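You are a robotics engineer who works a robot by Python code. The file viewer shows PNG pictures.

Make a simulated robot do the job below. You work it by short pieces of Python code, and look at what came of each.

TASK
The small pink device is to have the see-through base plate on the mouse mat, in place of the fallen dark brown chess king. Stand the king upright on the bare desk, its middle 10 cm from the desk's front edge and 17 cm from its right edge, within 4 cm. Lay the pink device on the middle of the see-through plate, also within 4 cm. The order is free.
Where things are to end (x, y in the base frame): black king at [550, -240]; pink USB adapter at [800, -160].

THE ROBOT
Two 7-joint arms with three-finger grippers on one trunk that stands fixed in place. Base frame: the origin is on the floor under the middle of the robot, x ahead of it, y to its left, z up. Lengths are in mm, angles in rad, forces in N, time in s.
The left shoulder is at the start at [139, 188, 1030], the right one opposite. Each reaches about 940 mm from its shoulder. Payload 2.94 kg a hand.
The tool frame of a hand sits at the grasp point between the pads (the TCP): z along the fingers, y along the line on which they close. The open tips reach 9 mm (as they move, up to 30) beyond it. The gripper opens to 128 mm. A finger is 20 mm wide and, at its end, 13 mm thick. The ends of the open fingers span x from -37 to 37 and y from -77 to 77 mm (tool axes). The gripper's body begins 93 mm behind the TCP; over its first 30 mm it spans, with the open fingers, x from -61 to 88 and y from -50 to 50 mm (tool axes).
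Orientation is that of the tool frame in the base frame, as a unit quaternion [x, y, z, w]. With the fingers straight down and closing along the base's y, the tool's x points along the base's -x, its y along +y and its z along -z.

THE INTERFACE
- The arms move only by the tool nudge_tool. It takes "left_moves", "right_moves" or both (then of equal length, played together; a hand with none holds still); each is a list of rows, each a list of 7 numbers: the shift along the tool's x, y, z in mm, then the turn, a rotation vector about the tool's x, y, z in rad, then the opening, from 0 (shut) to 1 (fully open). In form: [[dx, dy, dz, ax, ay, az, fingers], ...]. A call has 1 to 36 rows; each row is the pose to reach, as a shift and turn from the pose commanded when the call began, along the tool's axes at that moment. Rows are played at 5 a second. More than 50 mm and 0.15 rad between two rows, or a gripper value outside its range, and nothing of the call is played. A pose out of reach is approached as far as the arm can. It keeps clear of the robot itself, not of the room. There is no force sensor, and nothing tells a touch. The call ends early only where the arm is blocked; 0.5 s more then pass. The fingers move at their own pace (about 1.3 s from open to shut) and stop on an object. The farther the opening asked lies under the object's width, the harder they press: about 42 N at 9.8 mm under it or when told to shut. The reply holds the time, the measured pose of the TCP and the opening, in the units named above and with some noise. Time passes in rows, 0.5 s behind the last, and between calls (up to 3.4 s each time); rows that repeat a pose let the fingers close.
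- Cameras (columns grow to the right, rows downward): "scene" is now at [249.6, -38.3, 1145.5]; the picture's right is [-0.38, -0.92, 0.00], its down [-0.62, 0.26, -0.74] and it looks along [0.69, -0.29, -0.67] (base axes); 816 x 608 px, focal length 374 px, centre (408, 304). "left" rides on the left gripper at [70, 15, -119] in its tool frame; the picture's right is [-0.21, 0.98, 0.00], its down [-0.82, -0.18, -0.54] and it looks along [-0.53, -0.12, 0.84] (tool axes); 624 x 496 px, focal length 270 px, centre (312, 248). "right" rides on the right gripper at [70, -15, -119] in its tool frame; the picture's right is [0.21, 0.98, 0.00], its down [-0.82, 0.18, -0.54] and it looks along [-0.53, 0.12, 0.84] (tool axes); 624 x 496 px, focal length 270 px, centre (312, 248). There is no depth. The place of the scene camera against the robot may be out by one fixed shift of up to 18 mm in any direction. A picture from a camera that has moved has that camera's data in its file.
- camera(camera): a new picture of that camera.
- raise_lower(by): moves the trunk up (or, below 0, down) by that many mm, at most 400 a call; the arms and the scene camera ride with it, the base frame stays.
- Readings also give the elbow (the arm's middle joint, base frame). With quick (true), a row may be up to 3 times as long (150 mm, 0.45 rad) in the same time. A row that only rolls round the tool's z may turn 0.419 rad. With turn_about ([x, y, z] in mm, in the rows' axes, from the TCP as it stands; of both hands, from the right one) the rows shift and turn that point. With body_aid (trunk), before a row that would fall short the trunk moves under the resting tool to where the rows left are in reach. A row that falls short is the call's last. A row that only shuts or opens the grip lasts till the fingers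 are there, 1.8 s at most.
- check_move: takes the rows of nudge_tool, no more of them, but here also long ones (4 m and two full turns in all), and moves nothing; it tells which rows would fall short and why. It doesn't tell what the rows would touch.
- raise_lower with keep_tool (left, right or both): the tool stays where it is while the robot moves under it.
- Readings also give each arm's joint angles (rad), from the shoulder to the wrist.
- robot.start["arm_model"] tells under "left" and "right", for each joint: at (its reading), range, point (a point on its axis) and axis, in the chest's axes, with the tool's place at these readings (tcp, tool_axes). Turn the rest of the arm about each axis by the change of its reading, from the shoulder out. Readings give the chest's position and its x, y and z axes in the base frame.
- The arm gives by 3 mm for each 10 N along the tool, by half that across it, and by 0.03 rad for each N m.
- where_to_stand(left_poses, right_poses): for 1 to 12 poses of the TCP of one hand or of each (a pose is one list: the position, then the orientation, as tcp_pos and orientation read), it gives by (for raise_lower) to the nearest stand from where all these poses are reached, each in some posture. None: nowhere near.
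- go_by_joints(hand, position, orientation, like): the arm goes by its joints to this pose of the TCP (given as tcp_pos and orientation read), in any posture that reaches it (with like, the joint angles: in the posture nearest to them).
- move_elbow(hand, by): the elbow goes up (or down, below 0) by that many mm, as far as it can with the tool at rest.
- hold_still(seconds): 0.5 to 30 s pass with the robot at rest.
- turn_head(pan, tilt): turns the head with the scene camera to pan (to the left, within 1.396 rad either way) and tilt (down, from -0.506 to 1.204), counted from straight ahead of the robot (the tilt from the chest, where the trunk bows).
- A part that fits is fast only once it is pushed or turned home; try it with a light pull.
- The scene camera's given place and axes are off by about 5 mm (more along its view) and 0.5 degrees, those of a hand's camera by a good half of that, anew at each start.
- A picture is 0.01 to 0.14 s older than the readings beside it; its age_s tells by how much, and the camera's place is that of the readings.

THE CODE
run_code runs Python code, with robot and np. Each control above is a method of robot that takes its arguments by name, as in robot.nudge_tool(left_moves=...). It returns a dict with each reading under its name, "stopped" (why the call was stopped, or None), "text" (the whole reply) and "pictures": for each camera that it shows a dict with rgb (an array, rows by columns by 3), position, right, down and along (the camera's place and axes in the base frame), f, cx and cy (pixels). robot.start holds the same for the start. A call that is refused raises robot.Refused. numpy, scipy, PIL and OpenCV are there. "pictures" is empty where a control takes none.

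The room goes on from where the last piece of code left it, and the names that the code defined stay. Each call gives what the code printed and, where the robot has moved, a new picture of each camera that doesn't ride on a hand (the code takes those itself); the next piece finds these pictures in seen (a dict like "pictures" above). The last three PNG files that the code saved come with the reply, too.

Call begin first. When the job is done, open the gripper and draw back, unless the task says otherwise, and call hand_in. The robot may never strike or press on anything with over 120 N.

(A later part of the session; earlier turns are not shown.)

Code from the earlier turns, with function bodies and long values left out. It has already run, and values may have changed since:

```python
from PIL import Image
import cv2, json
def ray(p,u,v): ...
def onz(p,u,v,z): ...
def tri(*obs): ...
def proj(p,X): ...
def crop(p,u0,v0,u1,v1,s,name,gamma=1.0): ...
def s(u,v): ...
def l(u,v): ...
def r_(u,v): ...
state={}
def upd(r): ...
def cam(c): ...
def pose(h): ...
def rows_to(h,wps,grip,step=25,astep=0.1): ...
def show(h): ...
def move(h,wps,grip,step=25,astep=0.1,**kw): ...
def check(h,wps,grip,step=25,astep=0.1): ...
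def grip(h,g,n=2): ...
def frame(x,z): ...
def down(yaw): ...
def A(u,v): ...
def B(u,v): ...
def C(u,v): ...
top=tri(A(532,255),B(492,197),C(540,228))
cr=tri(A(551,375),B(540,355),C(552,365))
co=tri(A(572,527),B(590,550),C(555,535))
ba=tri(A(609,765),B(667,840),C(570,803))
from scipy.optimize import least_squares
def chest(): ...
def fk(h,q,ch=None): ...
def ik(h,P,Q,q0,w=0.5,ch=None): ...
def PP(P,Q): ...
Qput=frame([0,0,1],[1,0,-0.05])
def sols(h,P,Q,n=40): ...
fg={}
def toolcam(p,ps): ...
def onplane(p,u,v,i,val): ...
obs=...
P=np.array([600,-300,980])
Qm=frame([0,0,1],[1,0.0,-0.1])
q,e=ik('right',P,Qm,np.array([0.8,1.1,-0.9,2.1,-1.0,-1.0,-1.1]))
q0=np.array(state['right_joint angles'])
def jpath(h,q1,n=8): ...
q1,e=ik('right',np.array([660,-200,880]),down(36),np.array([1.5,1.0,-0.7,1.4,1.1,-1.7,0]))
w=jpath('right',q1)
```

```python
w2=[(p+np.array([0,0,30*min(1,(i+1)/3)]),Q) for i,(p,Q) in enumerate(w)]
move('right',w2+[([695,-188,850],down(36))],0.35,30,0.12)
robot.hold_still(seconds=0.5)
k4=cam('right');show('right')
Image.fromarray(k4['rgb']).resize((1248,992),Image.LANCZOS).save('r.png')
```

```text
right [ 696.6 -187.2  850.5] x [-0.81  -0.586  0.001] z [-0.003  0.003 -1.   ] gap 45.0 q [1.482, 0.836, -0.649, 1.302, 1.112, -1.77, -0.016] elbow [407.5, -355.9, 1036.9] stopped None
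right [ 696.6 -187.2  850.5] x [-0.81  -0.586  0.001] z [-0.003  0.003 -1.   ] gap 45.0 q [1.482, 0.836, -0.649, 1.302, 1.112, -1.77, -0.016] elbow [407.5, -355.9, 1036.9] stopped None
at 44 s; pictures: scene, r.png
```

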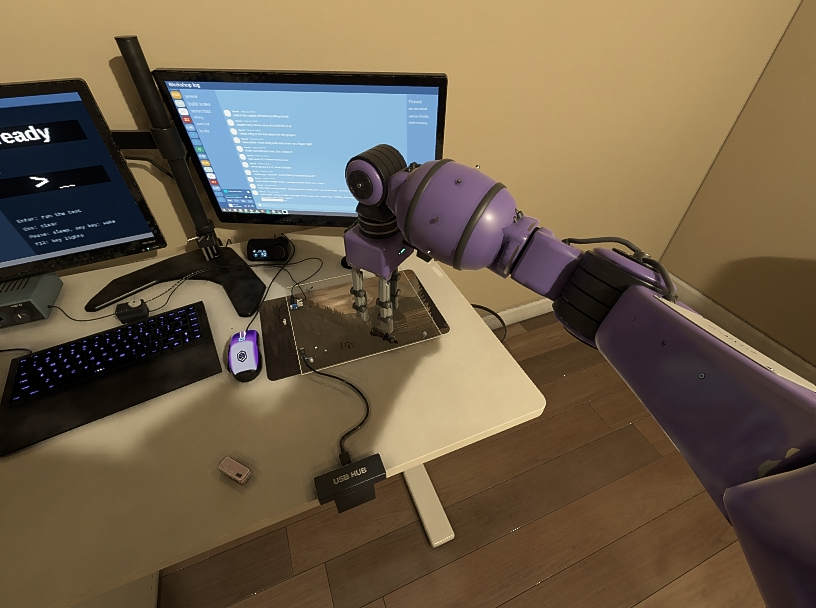

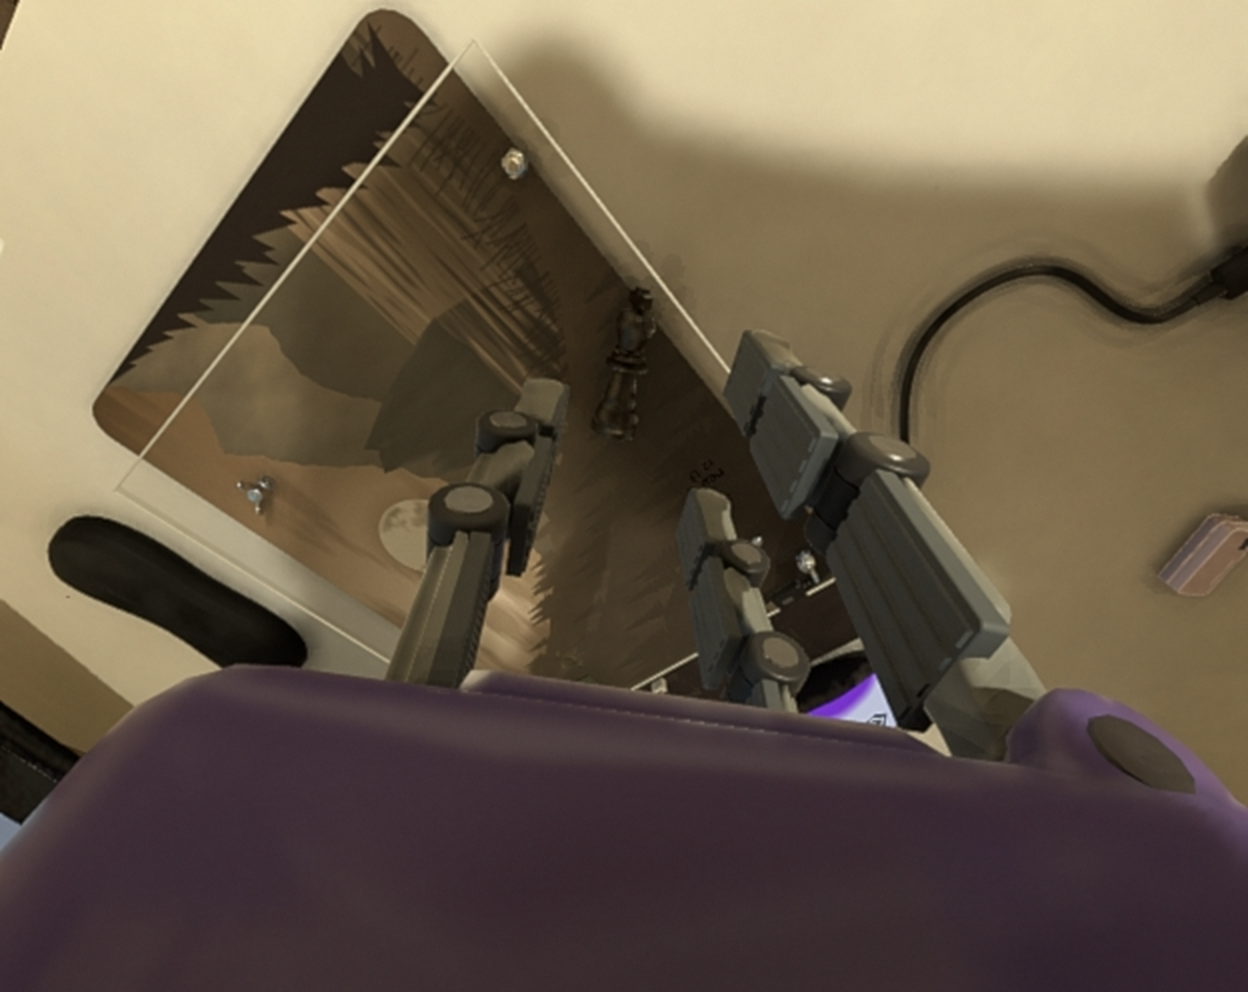

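```python
move('right',[([698.6,-191.4,805],down(36.3))],0.35,15)
upd(robot.hold_still(seconds=0.5))
k5=cam('right');ps5=pose('right');show('right')
crop(k5,240,130,400,290,7,'a.png',0.55)
print([ (proj(k5,X[0])-[240,130]+0.5)*7 for X in (top,cr,co,ba)])
```

```text
right [ 698.1 -191.7  806.5] x [-0.805 -0.593 -0.005] z [ 0.006 -0.    -1.   ] gap 45.0 q [1.433, 0.812, -0.667, 1.262, 1.068, -1.688, -0.052] elbow [400.2, -351.5, 1018.3] stopped None
right [ 698.2 -191.9  806.2] x [-0.805 -0.593 -0.005] z [ 0.006 -0.    -1.   ] gap 45.0 q [1.433, 0.812, -0.668, 1.262, 1.068, -1.688, -0.054] elbow [400.2, -351.5, 1018.3] stopped None
[array([625.45481052, 246.7273367 ]), array([595.07277974, 381.90503501]), array([550.44137206, 545.79725837]), array([490.24729938, 798.89869505])]
at 45 s; pictures: scene, a.png
```

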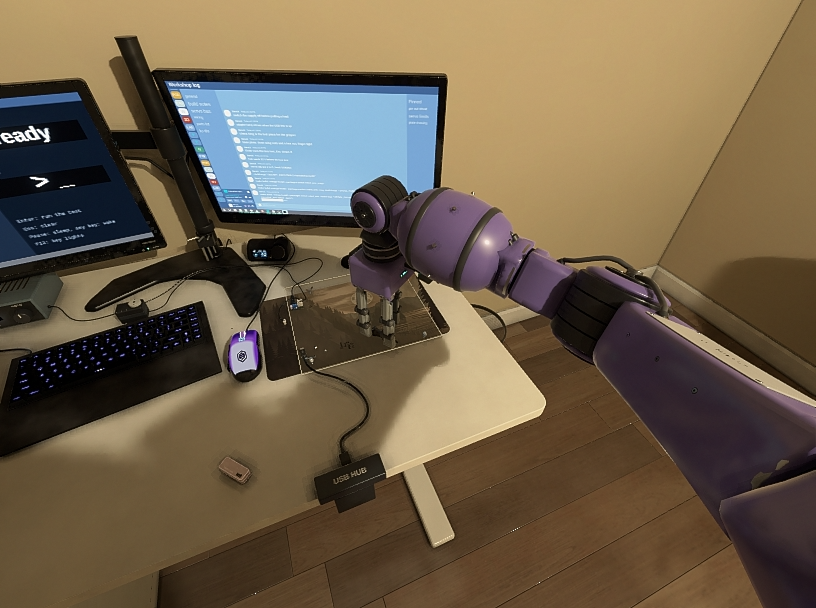

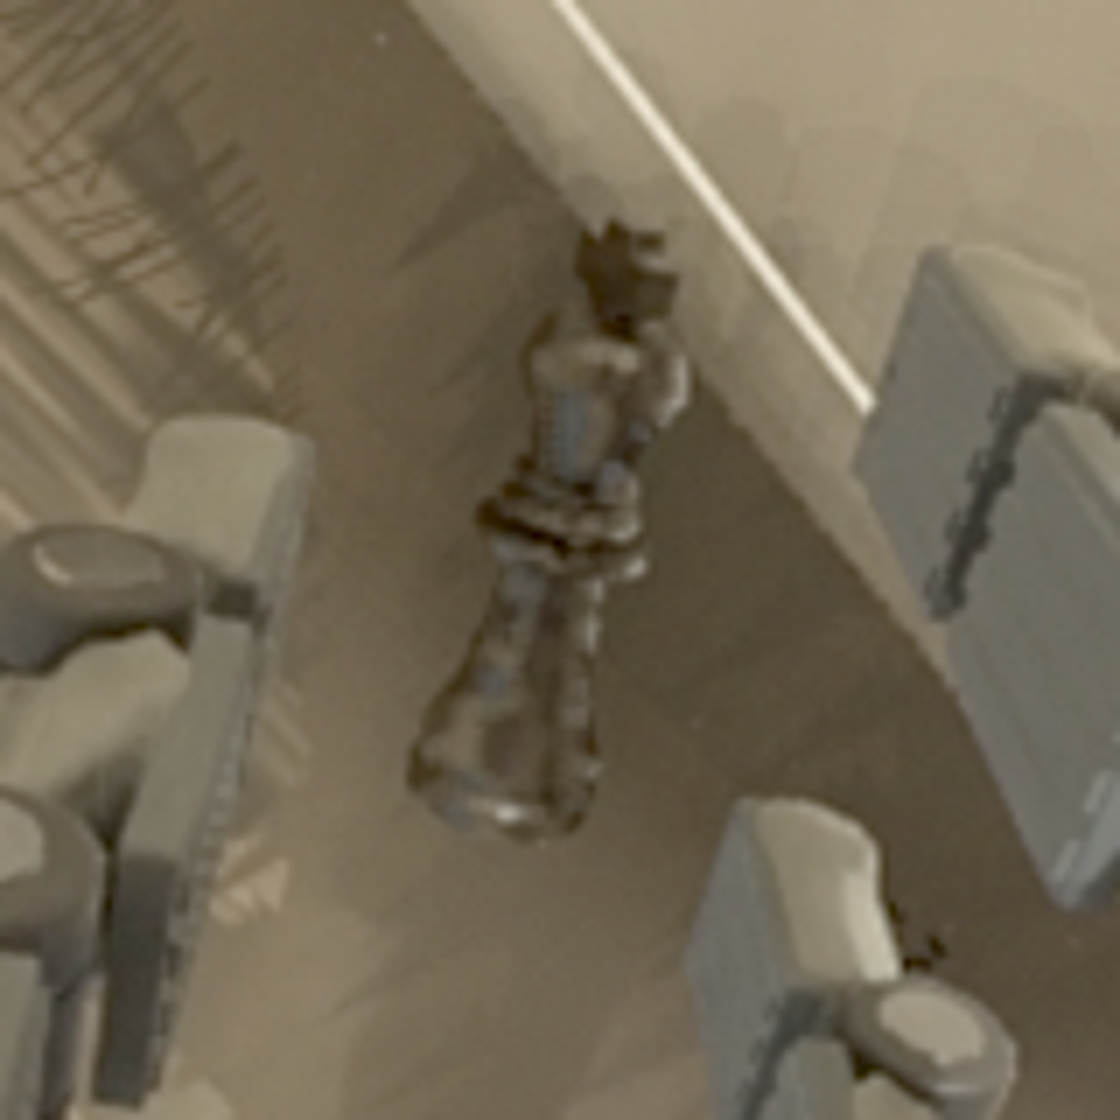

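```python
def servo(h,P,Q,g,step=10,n=2):
    for i in range(n):
        move(h,[(P,Q)],g,step); upd(robot.hold_still(seconds=0.5))
        p,q=pose(h)
        if np.linalg.norm(p-P)<0.7 and (q.inv()*Q).magnitude()<0.004: break
    show(h)
servo('right',np.array([697.2,-191.3,784]),down(36.3),0.3,8)
k6=cam('right');ps6=pose('right')
crop(k6,240,130,400,290,7,'a.png',0.55)
print([ (proj(k6,X[0])-[240,130]+0.5)*7 for X in (top,cr,co,ba)])
```

```text
right [ 697.8 -191.5  783.1] x [-0.804 -0.594 -0.001] z [-0.001  0.004 -1.   ] gap 38.8 q [1.414, 0.792, -0.677, 1.227, 1.058, -1.653, -0.072] elbow [397.8, -351.9, 1007.8] stopped None
right [ 695.9 -190.8  785.2] x [-0.805 -0.593  0.001] z [-0.003  0.003 -1.   ] gap 38.8 q [1.412, 0.794, -0.675, 1.236, 1.058, -1.656, -0.068] elbow [399.7, -350.5, 1008.7] stopped None
right [ 696.  -190.9  785.3] x [-0.805 -0.593  0.001] z [-0.003  0.003 -1.   ] gap 38.8 q [1.414, 0.794, -0.675, 1.236, 1.058, -1.656, -0.068] elbow [399.7, -350.5, 1008.7] stopped None
[array([602.4878658 , 320.77463991]), array([569.69213882, 467.46605202]), array([521.69735373, 643.70337707]), array([457.66559573, 914.67725362])]
at 48 s; pictures: scene, a.png
```

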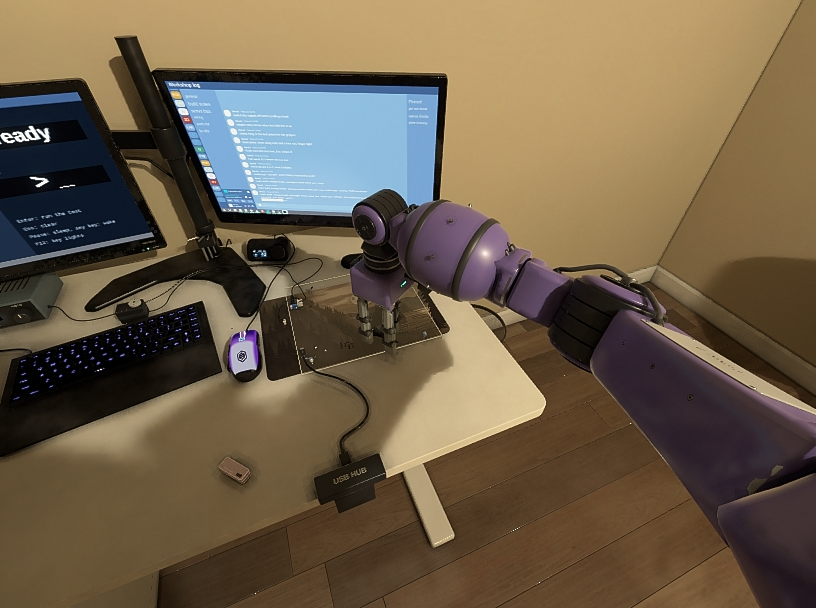

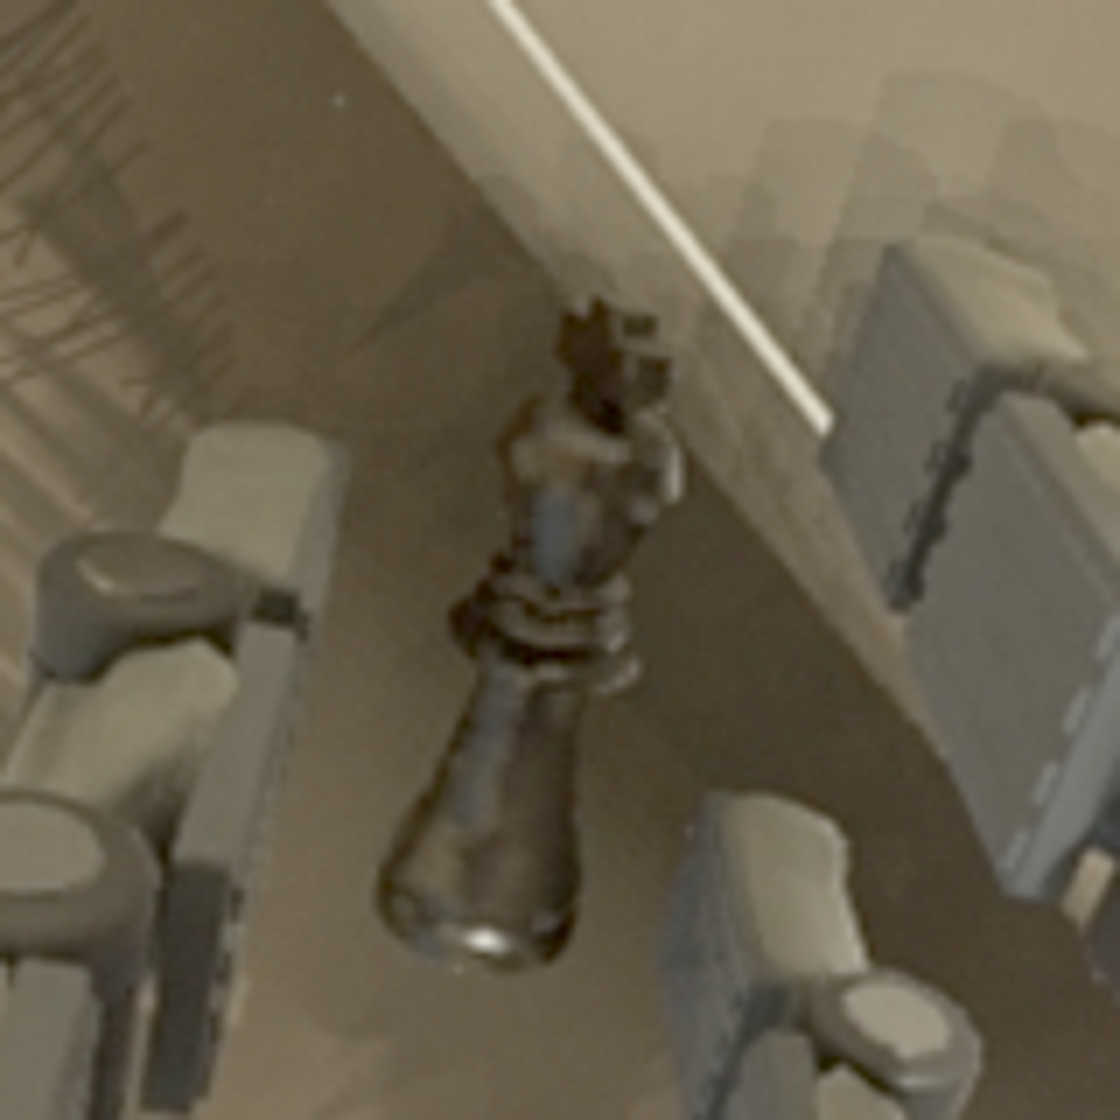

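```python
def D(k,u,v): return (k,240+u/7-0.5,130+v/7-0.5)
tc6=toolcam(k6,ps6)
for n,(u,v),(u5,v5),z,pr in [('top',(622,312),(637,232),752.4,[A(532,255),B(492,197),C(540,228)]),('crown',(590,462),(606,368),752.7,[A(551,375),B(540,355),C(552,365)]),('collar',(545,645),(562,535),753.3,[A(572,527),B(590,550),C(555,535)]),('base',(479,900),(502,785),754.5,[A(609,765),B(667,840),C(570,803)])]:
    X=onz(*D(k6,u,v),z);print(n,X.round(1),ps6[1].inv().apply(X-ps6[0]).round(1),tri(D(k6,u,v),D(k5,u5,v5),*pr))
for u,v in [(893,247),(822,460),(707,797),(660,960),(348,455)]:
    print([onplane(*D(tc6,u,v),2,z).round(1).tolist() for z in (30,32.5)])
print(tri(D(k6,339,100),D(k5,381,39),A(262,181),C(228,138)))
```

```text
top [ 673.7 -201.8  752.4] [24.4  4.2 32.9] (array([ 674.5, -202.4,  753.4]), [1.0, 1.0, 0.4, 1.0, 1.0])
crown [ 683.9 -193.8  752.7] [11.4  4.7 32.6] (array([ 684.5, -194.6,  753.8]), [1.0, 1.0, 0.0, 1.0, 0.9])
collar [ 697.9 -183.3  753.3] [-6.   4.8 32. ] (array([ 698.3, -184.8,  754.5]), [1.3, 1.0, 0.3, 1.0, 1.0])
base [ 720.2 -167.1  754.5] [-33.6   4.7  30.8] (array([ 721. , -168.1,  756.3]), [1.6, 1.0, 0.3, 0.7, 1.6])
[[34.8, 23.3, 30.0], [34.2, 23.9, 32.5]]
[[16.8, 23.2, 30.0], [15.9, 23.8, 32.5]]
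[[-17.1, 22.8, 30.0], [-18.6, 23.4, 32.5]]
[[-36.2, 23.4, 30.0], [-38.0, 24.0, 32.5]]
[[8.7, -15.4, 30.0], [7.7, -15.4, 32.5]]
(array([ 681.5, -229. ,  747.1]), [1.1, 0.7, 0.5, 1.2])
at 48 s; pictures: none, as the robot has not moved
```

```python
def rel(h,d,g,n=3,rv=(0,0,0),**kw):
    d=np.array(d,float);rv=np.array(rv,float)
    r=upd(robot.nudge_tool(**{h+'_moves':[[float(x) for x in list(d*i/n)+list(rv*i/n)+[g]] for i in range(1,n+1)]},**kw));show(h);return r
rel('right',[0,0,3.5],0.3)
rel('right',[0,0,3.0],0.3)
k7=cam('right');show('right')
crop(k7,240,130,400,290,7,'a.png',0.55)
grip('right',0.19,3)
k8=cam('right');show('right')
crop(k8,240,130,400,290,7,'b.png',0.55)
```

```text
right [ 696.2 -190.   781.1] x [-0.805 -0.593  0.001] z [-0.003  0.003 -1.   ] gap 38.8 q [1.408, 0.791, -0.677, 1.232, 1.054, -1.651, -0.068] elbow [396.4, -347.5, 1009.5] stopped None
right [ 696.2 -189.9  780.7] x [-0.805 -0.593 -0.002] z [ 0.002  0.001 -1.   ] gap 38.8 q [1.408, 0.789, -0.677, 1.232, 1.051, -1.649, -0.068] elbow [399.6, -351.2, 1008.1] stopped None
right [ 696.2 -189.9  780.7] x [-0.805 -0.593 -0.002] z [ 0.002  0.001 -1.   ] gap 38.8 q [1.408, 0.789, -0.677, 1.232, 1.051, -1.649, -0.068] elbow [399.6, -351.2, 1008.1] stopped None
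right [ 697.5 -190.7  779.9] x [-0.809 -0.588 -0.001] z [ 0.003 -0.001 -1.   ] gap 24.1 q [1.41, 0.787, -0.677, 1.229, 1.049, -1.649, -0.063] elbow [400.3, -347.2, 1007.5] stopped None
right [ 697.5 -190.7  779.9] x [-0.809 -0.588 -0.001] z [ 0.003 -0.001 -1.   ] gap 24.1 q [1.41, 0.787, -0.677, 1.229, 1.049, -1.649, -0.063] elbow [400.3, -347.2, 1007.5] stopped None
at 51 s; pictures: scene, a.png, b.png
```

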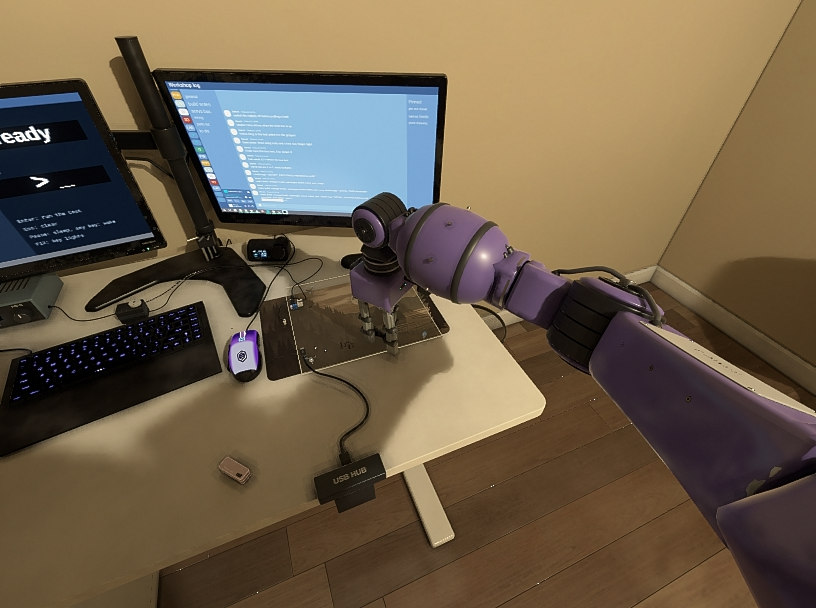

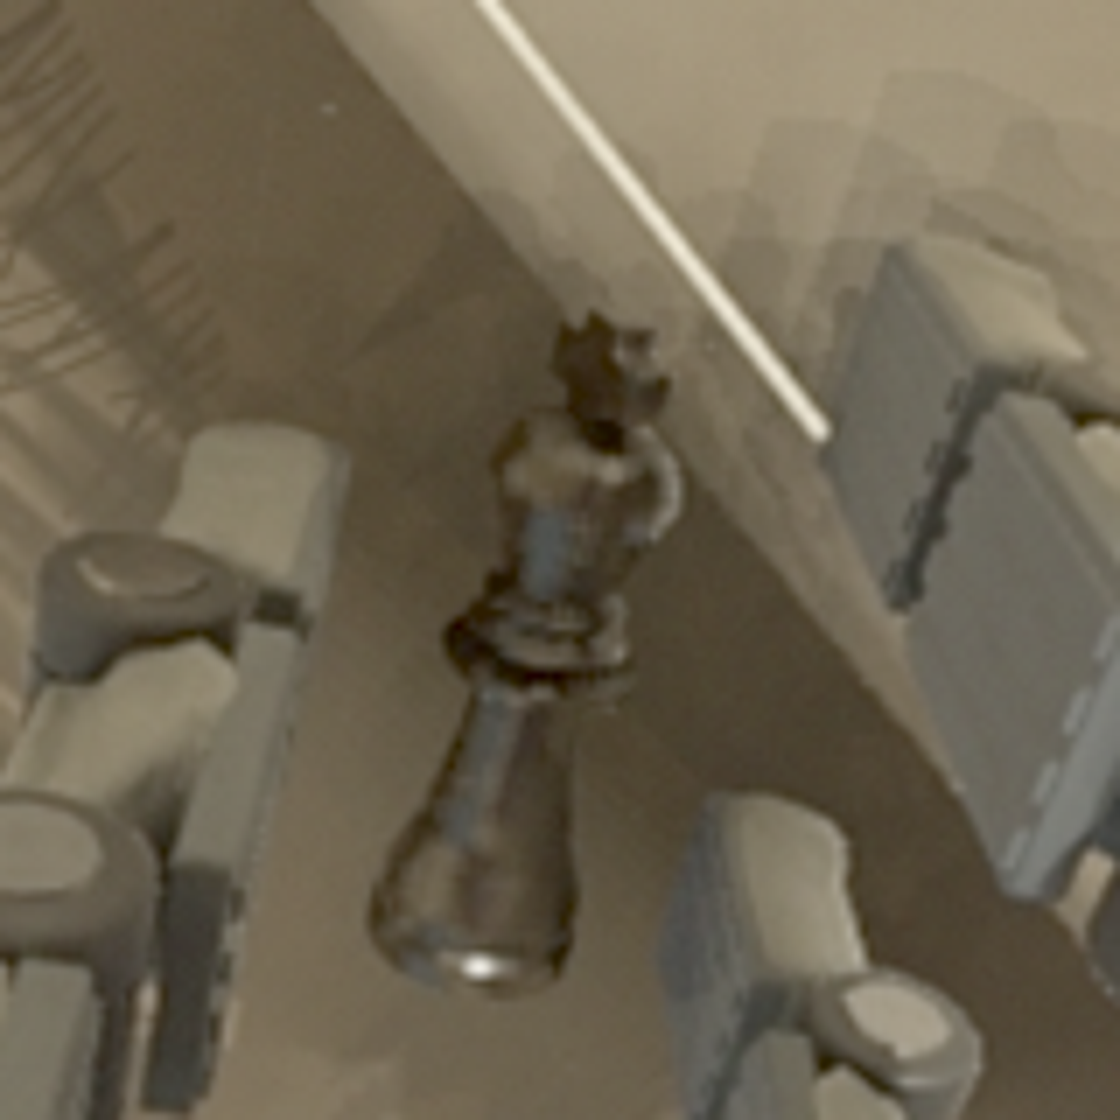

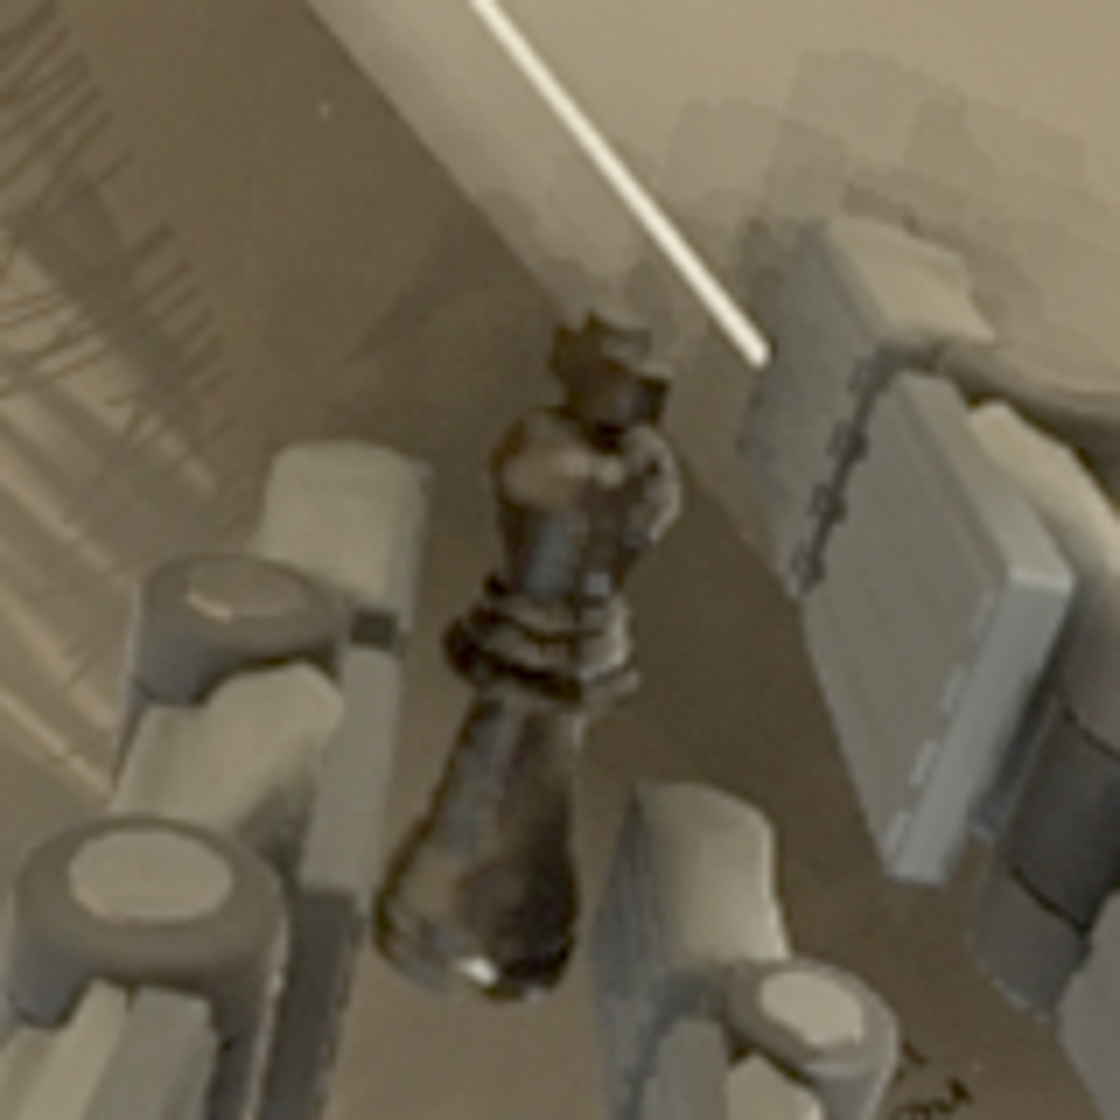

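```python
rel('right',[0,0,-2.5],0.19)
k9=cam('right');ps9=pose('right');show('right')
tc=toolcam(k9,ps9)
# fit camera offset from pad corners (30 mm reach)
P3=[];UV=[]
for g,zt in [(1.0,9),(0.35,30),(0.27,30),(0.2,29.8)]:
    gap=fg[g][3]
    for (U,V),x,sy in zip(obs[g],(37,17,-17,-37,10),(1,1,1,1,-1)):
        P3.append([x,sy*gap/2,zt]);UV.append([150+(U%990)/3-.5,150+(V%540)/3-.5])
P3=np.array(P3);UV=np.array(UV);cen=np.array([27,27,-27,-27,0]*4)
def res(v):
    X=P3.copy();X[:,0]=cen+(X[:,0]-cen)*v[3];X[:,1]+=np.sign(X[:,1])*v[4]
    return np.concatenate([proj(tc,x+v[:3])-uv for x,uv in zip(X,UV)])
so=least_squares(res,[0,4,3,1,0]);print(so.x.round(2),np.abs(so.fun).mean());OFF=so.x[:3]
crop(k9,240,130,400,290,7,'a.png',0.55)
```

```text
right [ 697.4 -190.7  780. ] x [-0.809 -0.588 -0.002] z [ 0.002  0.001 -1.   ] gap 24.1 q [1.408, 0.789, -0.677, 1.232, 1.049, -1.649, -0.061] elbow [398.1, -350.2, 1006.0] stopped None
right [ 697.4 -190.7  780. ] x [-0.809 -0.588 -0.002] z [ 0.002  0.001 -1.   ] gap 24.1 q [1.408, 0.789, -0.677, 1.232, 1.049, -1.649, -0.061] elbow [398.1, -350.2, 1006.0] stopped None
[-0.43  4.04  5.06  0.92  0.47] 0.46642677882502925
at 52 s; pictures: scene, a.png
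```

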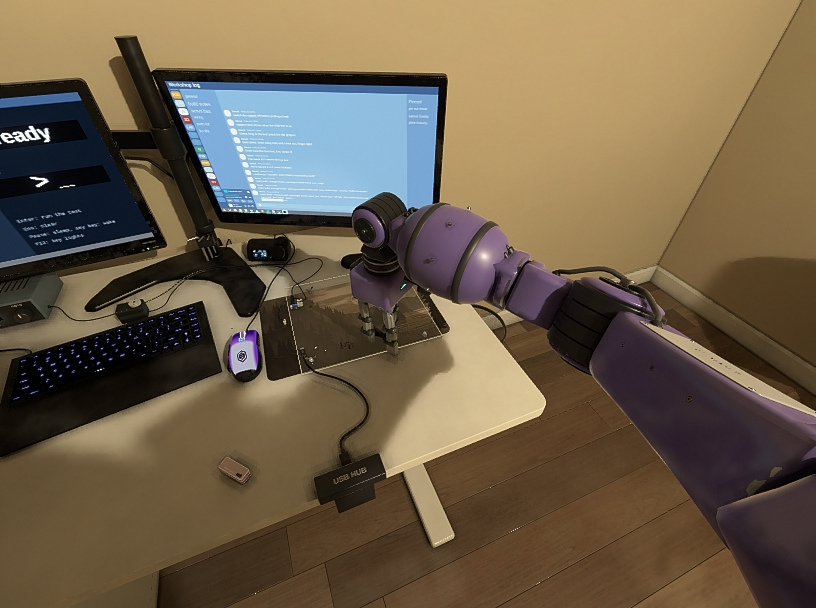

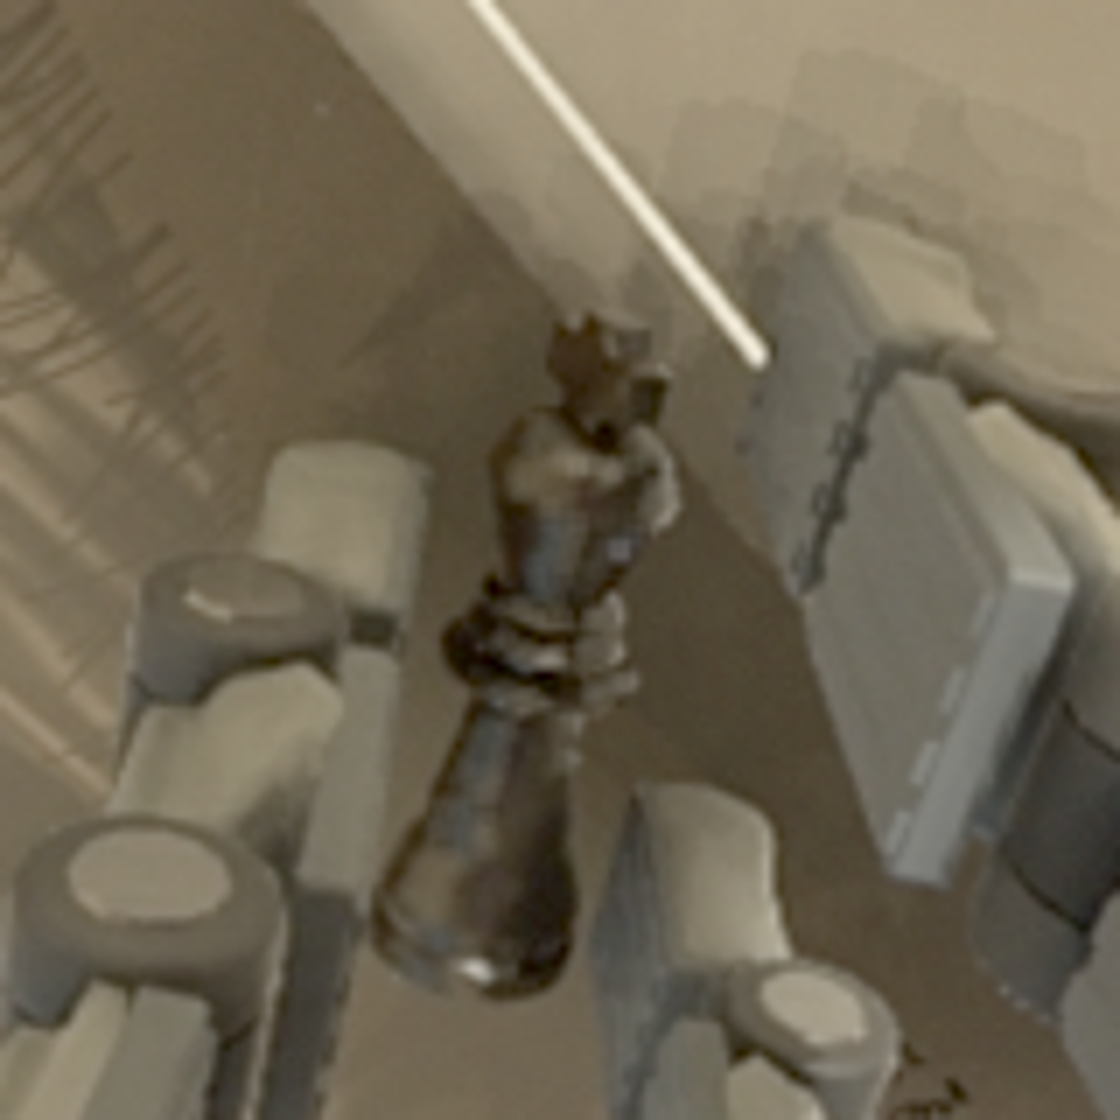

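```python
def tcam():
    k=cam('right');t=toolcam(k,pose('right'));t['position']=t['position']-OFF;return t
def bcam(k=None):
    k=k or cam('right');k=dict(k);k['position']=k['position']-pose('right')[1].apply(OFF);return k
rel('right',[0,0,-1.5],0.19)
t9=tcam();show('right')
for n,(u,v),z in [('top',(620,325),24),('crown',(585,480),23.5),('collar',(540,662),22.5),('base',(474,925),21.3)]:
    print(n,onplane(*D(t9,u,v),2,z).round(1))
PROF=[(0,8.5),(2,10),(5,9.7),(30,8.5),(47,8),(52,3),(60,2.5)]
def overlay(t,name,b,a,gap):
    crop(t,240,130,400,290,7,name,0.55);im=np.array(Image.open(name))
    def px(X): return tuple(((proj(t,X)-[240,130]+0.5)*7).round().astype(int).tolist())
    for x0,x1,y in [(17,37,gap/2),(-37,-17,gap/2),(-10,10,-gap/2)]:
        cv2.polylines(im,[np.array([px([x0,y,30]),px([x1,y,30]),px([x1,y,8]),px([x0,y,8])])],True,(0,255,0),1)
    a=np.array(a,float);a/=np.linalg.norm(a);e1=np.cross([0,0,1],a);e1/=np.linalg.norm(e1);e2=np.cross(a,e1)
    for s_,r in PROF:
        cv2.polylines(im,[np.array([px(np.array(b)+a*s_+r*(np.cos(h)*e1+np.sin(h)*e2)) for h in np.linspace(0,6.283,30)])],True,(255,60,60),1)
    Image.fromarray(im).save(name)
overlay(t9,'a.png',[-35,0.5,21.3],[1,0,0.045],24.1)
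```

```text
right [ 697.2 -190.9  782.4] x [-0.809 -0.588 -0.002] z [ 0.002  0.001 -1.   ] gap 24.7 q [1.41, 0.791, -0.675, 1.234, 1.051, -1.651, -0.063] elbow [396.7, -351.9, 1009.3] stopped None
right [ 697.2 -190.9  782.4] x [-0.809 -0.588 -0.002] z [ 0.002  0.001 -1.   ] gap 24.7 q [1.41, 0.791, -0.675, 1.234, 1.051, -1.651, -0.063] elbow [396.7, -351.9, 1009.3] stopped None
top [25.2  0.9 24. ]
crown [12.1  1.2 23.5]
collar [-4.7  1.3 22.5]
base [-32.7   1.4  21.3]
at 53 s; pictures: scene, a.png
```

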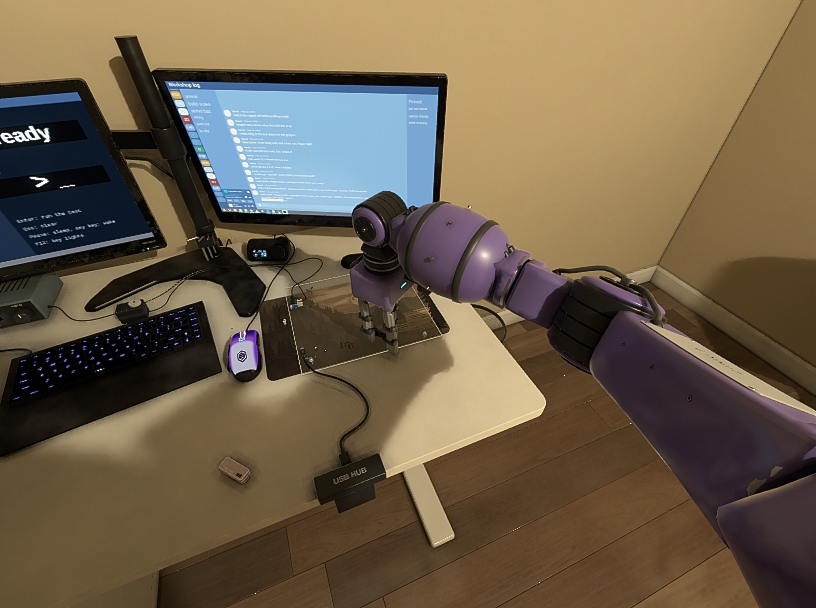

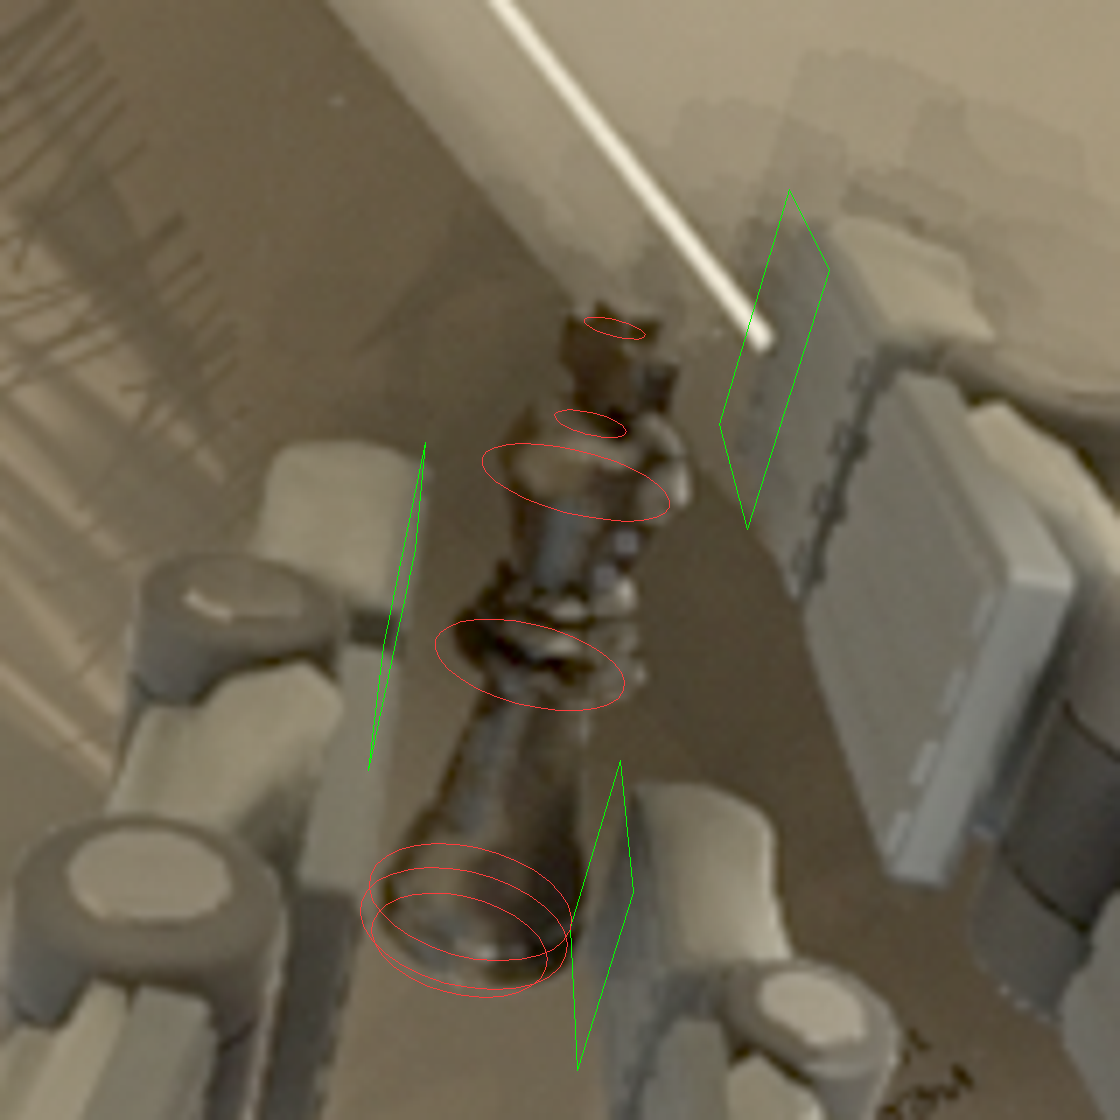

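```python
rel('right',[1.0,0.7,0.8],0.19)
rows=[[0,0,0,0,0,0,g] for g in (0.16,0.13,0.10,0.075,0.075,0.075)]
upd(robot.nudge_tool(right_moves=rows));show('right')
t10=tcam()
crop(t10,240,130,400,290,7,'a.png',0.55)
```

```text
right [ 696.  -190.5  781.8] x [-0.809 -0.588 -0.002] z [ 0.002  0.001 -1.   ] gap 24.7 q [1.405, 0.792, -0.675, 1.239, 1.051, -1.651, -0.061] elbow [398.2, -347.9, 1005.4] stopped None
right [ 696.7 -189.5  781.2] x [-0.809 -0.588 -0.002] z [ 0.002  0.001 -1.   ] gap 15.1 q [1.405, 0.792, -0.675, 1.243, 1.051, -1.651, -0.058] elbow [397.1, -351.0, 1005.9] stopped None
at 55 s; pictures: scene, a.png
```

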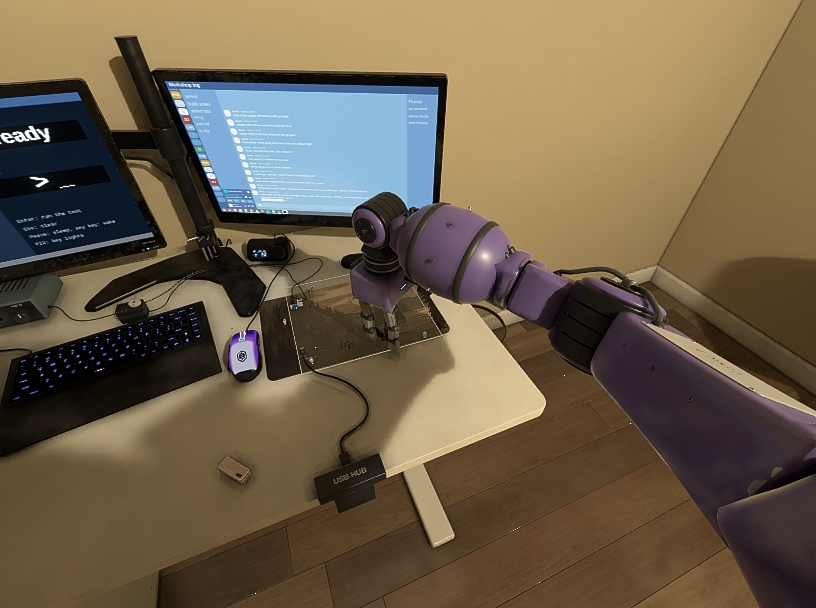

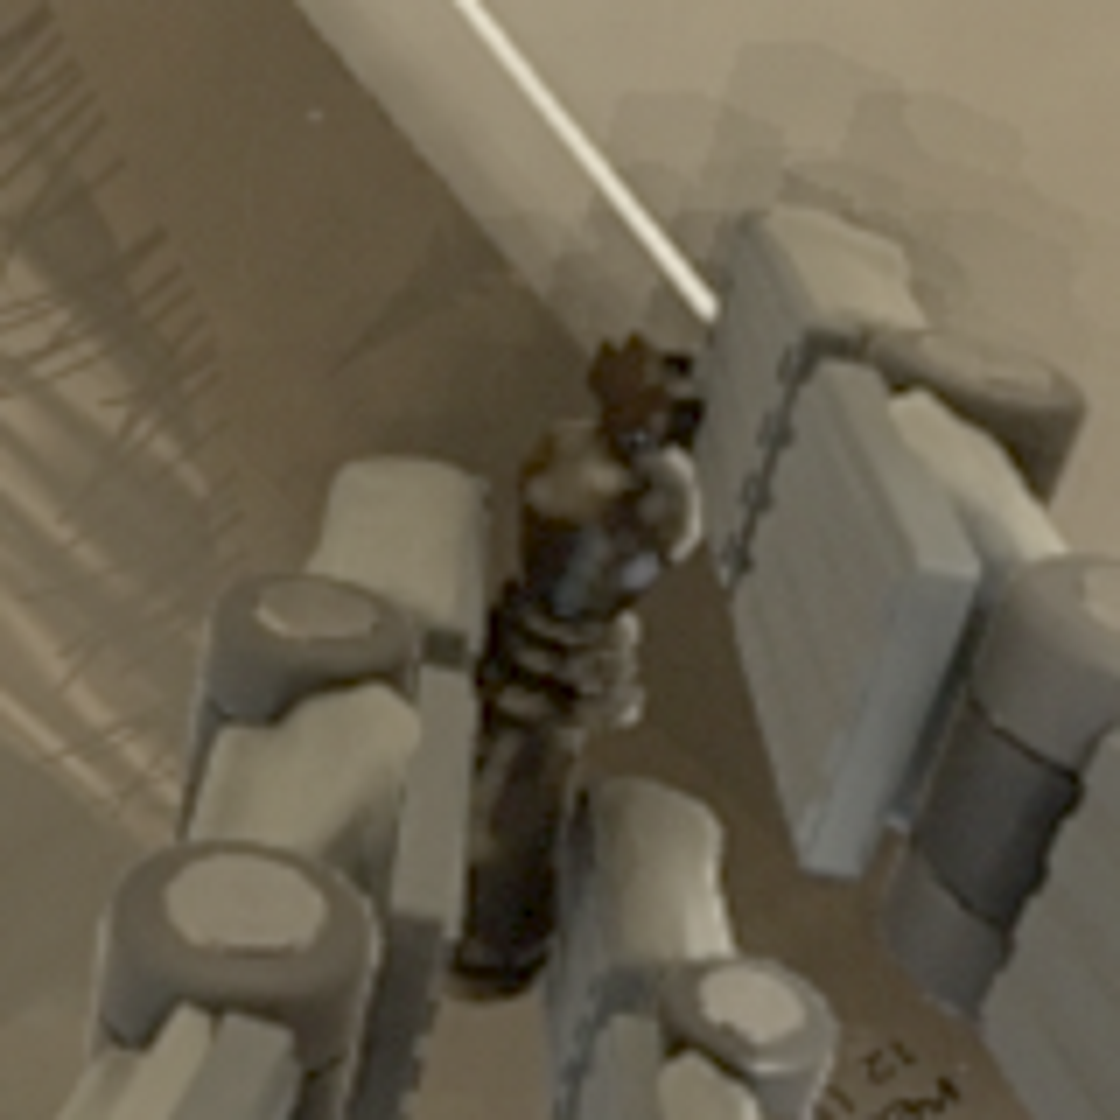

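```python
G=0.075
rel('right',[0,0,-15],G,5)
t11=tcam()
crop(t11,240,130,400,290,7,'a.png',0.55)
```

```text
right [ 695.4 -191.7  795.3] x [-0.809 -0.588 -0.004] z [ 0.004  0.001 -1.   ] gap 15.1 q [1.417, 0.803, -0.665, 1.262, 1.059, -1.677, -0.049] elbow [399.5, -354.9, 1007.6] stopped None
at 57 s; pictures: scene, a.png
```

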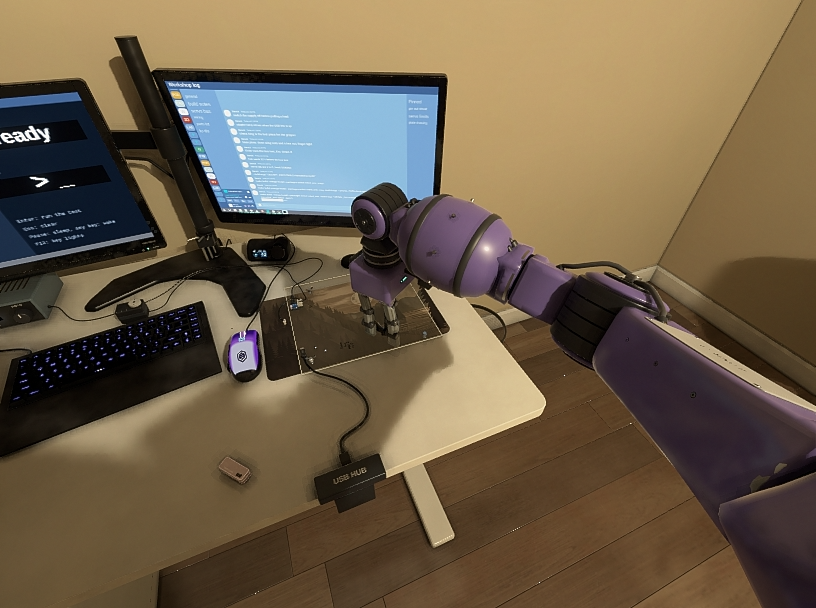

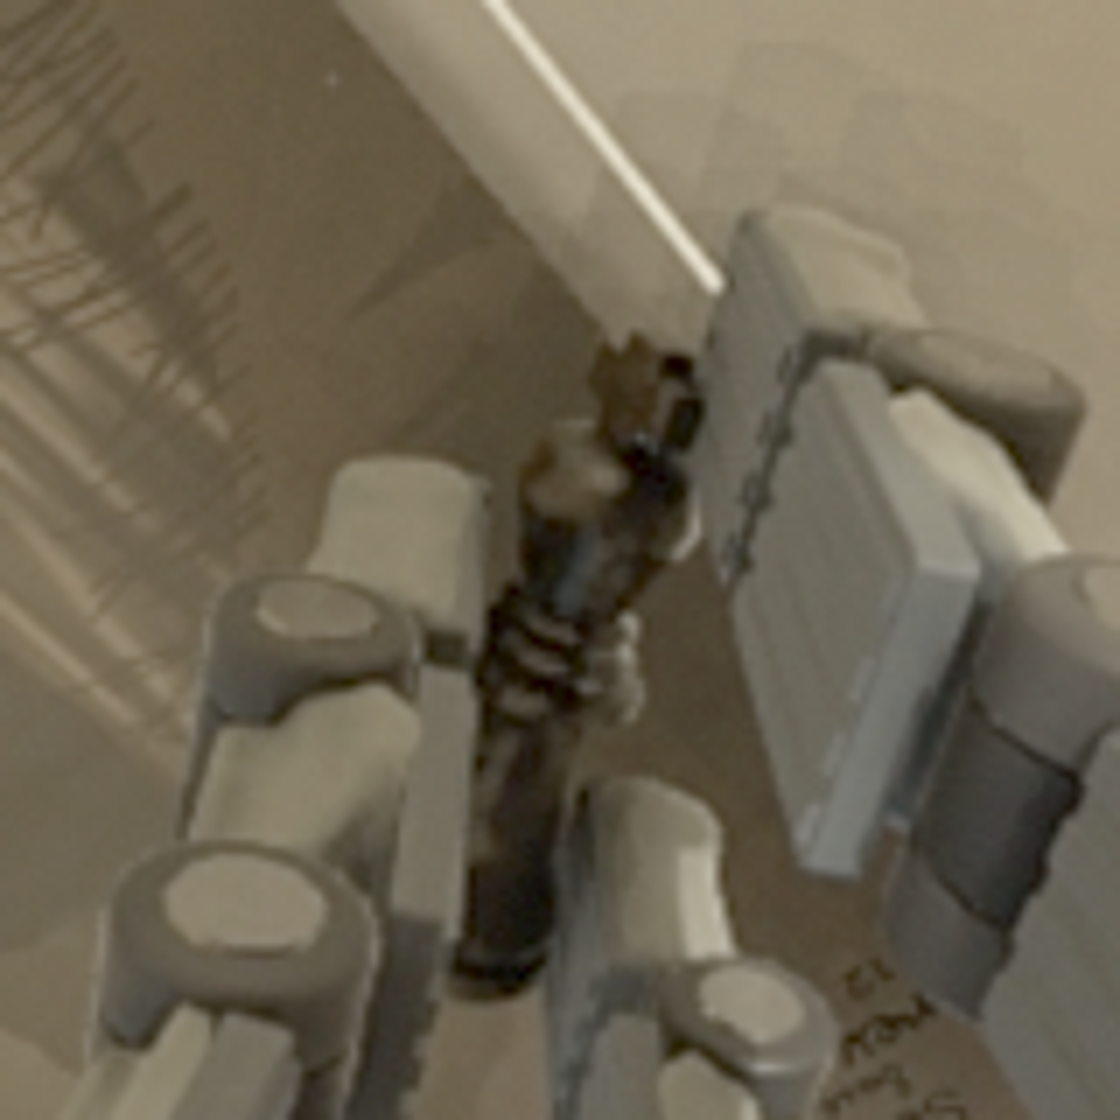

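```python
move('right',[([680,-192,880],down(36))],G,15)
Pm=np.array([560,-240,880])
qm,e=ik('right',Pm,Qput,np.array([0.5,1.2,-0.75,2.1,-0.9,-1.0,-1.15]));print(qm.round(2),e)
w=jpath('right',qm)
p0=pose('right')[0]
w3=[]
for i,(p,Q) in enumerate(w):
    t=(i+1)/len(w);lin=p0+(Pm-p0)*t
    w3.append((0.6*lin+0.4*p+np.array([0,0,25*np.sin(np.pi*t)]),Q))
print(np.round([x[0] for x in w3]),len(rows_to('right',w3,G,25,0.1)))
check('right',w3,G,25,0.1)
```

```text
right [ 679.2 -190.5  880.4] x [-0.806 -0.591  0.008] z [-0.008 -0.002 -1.   ] gap 15.1 q [1.496, 0.894, -0.656, 1.398, 1.175, -1.817, 0.04] elbow [404.8, -372.0, 1050.3] stopped None
[ 0.54  1.22 -0.74  2.27 -0.87 -1.11 -1.33] 0.0005121266305246822
[ 689. -242.  839.] [ 0.16 -0.18 -0.97] [ 380. -395. 1028.] [ 652. -199. 1070.]
[ 693. -286.  815.] [ 0.32 -0.33 -0.89] [ 352. -417. 1008.] [ 616. -208. 1026.]
[ 691. -317.  806.] [ 0.49 -0.42 -0.76] [ 321. -438.  994.] [ 575. -216.  987.]
[ 683. -332.  808.] [ 0.65 -0.46 -0.61] [ 289. -457.  984.] [ 530. -223.  954.]
[ 667. -330.  819.] [ 0.78 -0.42 -0.45] [ 256. -475.  979.] [ 480. -229.  927.]
[ 642. -311.  836.] [ 0.9  -0.33 -0.3 ] [ 223. -491.  979.] [ 429. -234.  907.]
[ 606. -280.  857.] [ 0.97 -0.18 -0.16] [ 191. -506.  984.] [ 376. -237.  896.]
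[ 560. -240.  880.] [ 1.    0.   -0.05] [ 160. -518.  993.] [ 322. -240.  892.]
[[ 674. -215.  873.]
 [ 667. -236.  872.]
 [ 657. -252.  874.]
 [ 645. -262.  876.]
 [ 630. -265.  879.]
 [ 611. -261.  880.]
 [ 588. -252.  880.]
 [ 560. -240.  880.]] 31
every row is in reach
at 58 s; pictures: scene
```

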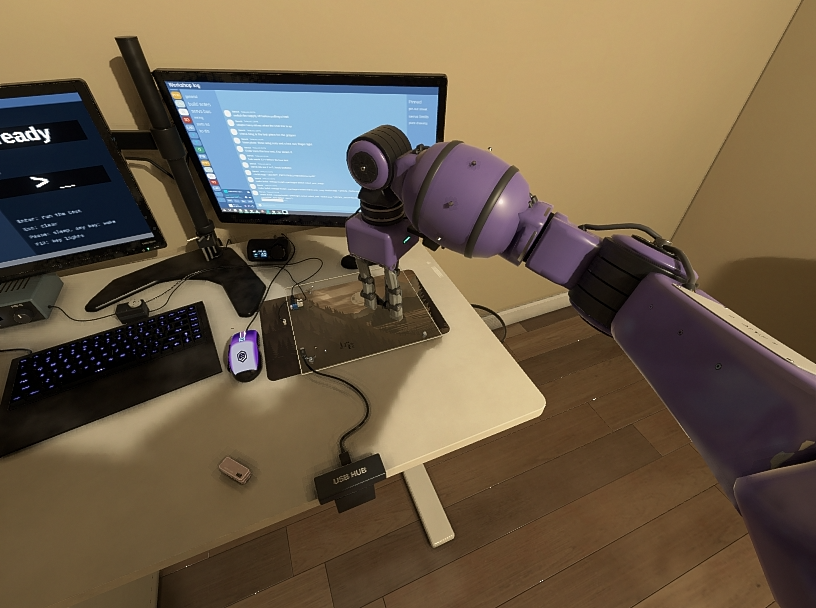

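```python
move('right',w3,G,25,0.1)
t12=tcam()
crop(t12,240,130,400,290,7,'a.png',0.7)
Image.fromarray(t12['rgb']).resize((1248,992),Image.LANCZOS).save('r.png')
```

```text
right [ 560.  -240.4  880.1] x [ 0.048 -0.006  0.999] z [ 0.999  0.    -0.048] gap 15.1 q [1.33, 1.389, -1.726, 2.283, -0.82, -1.503, -0.969] elbow [288.1, -503.0, 1098.4] stopped None
at 65 s; pictures: scene, a.png, r.png
```

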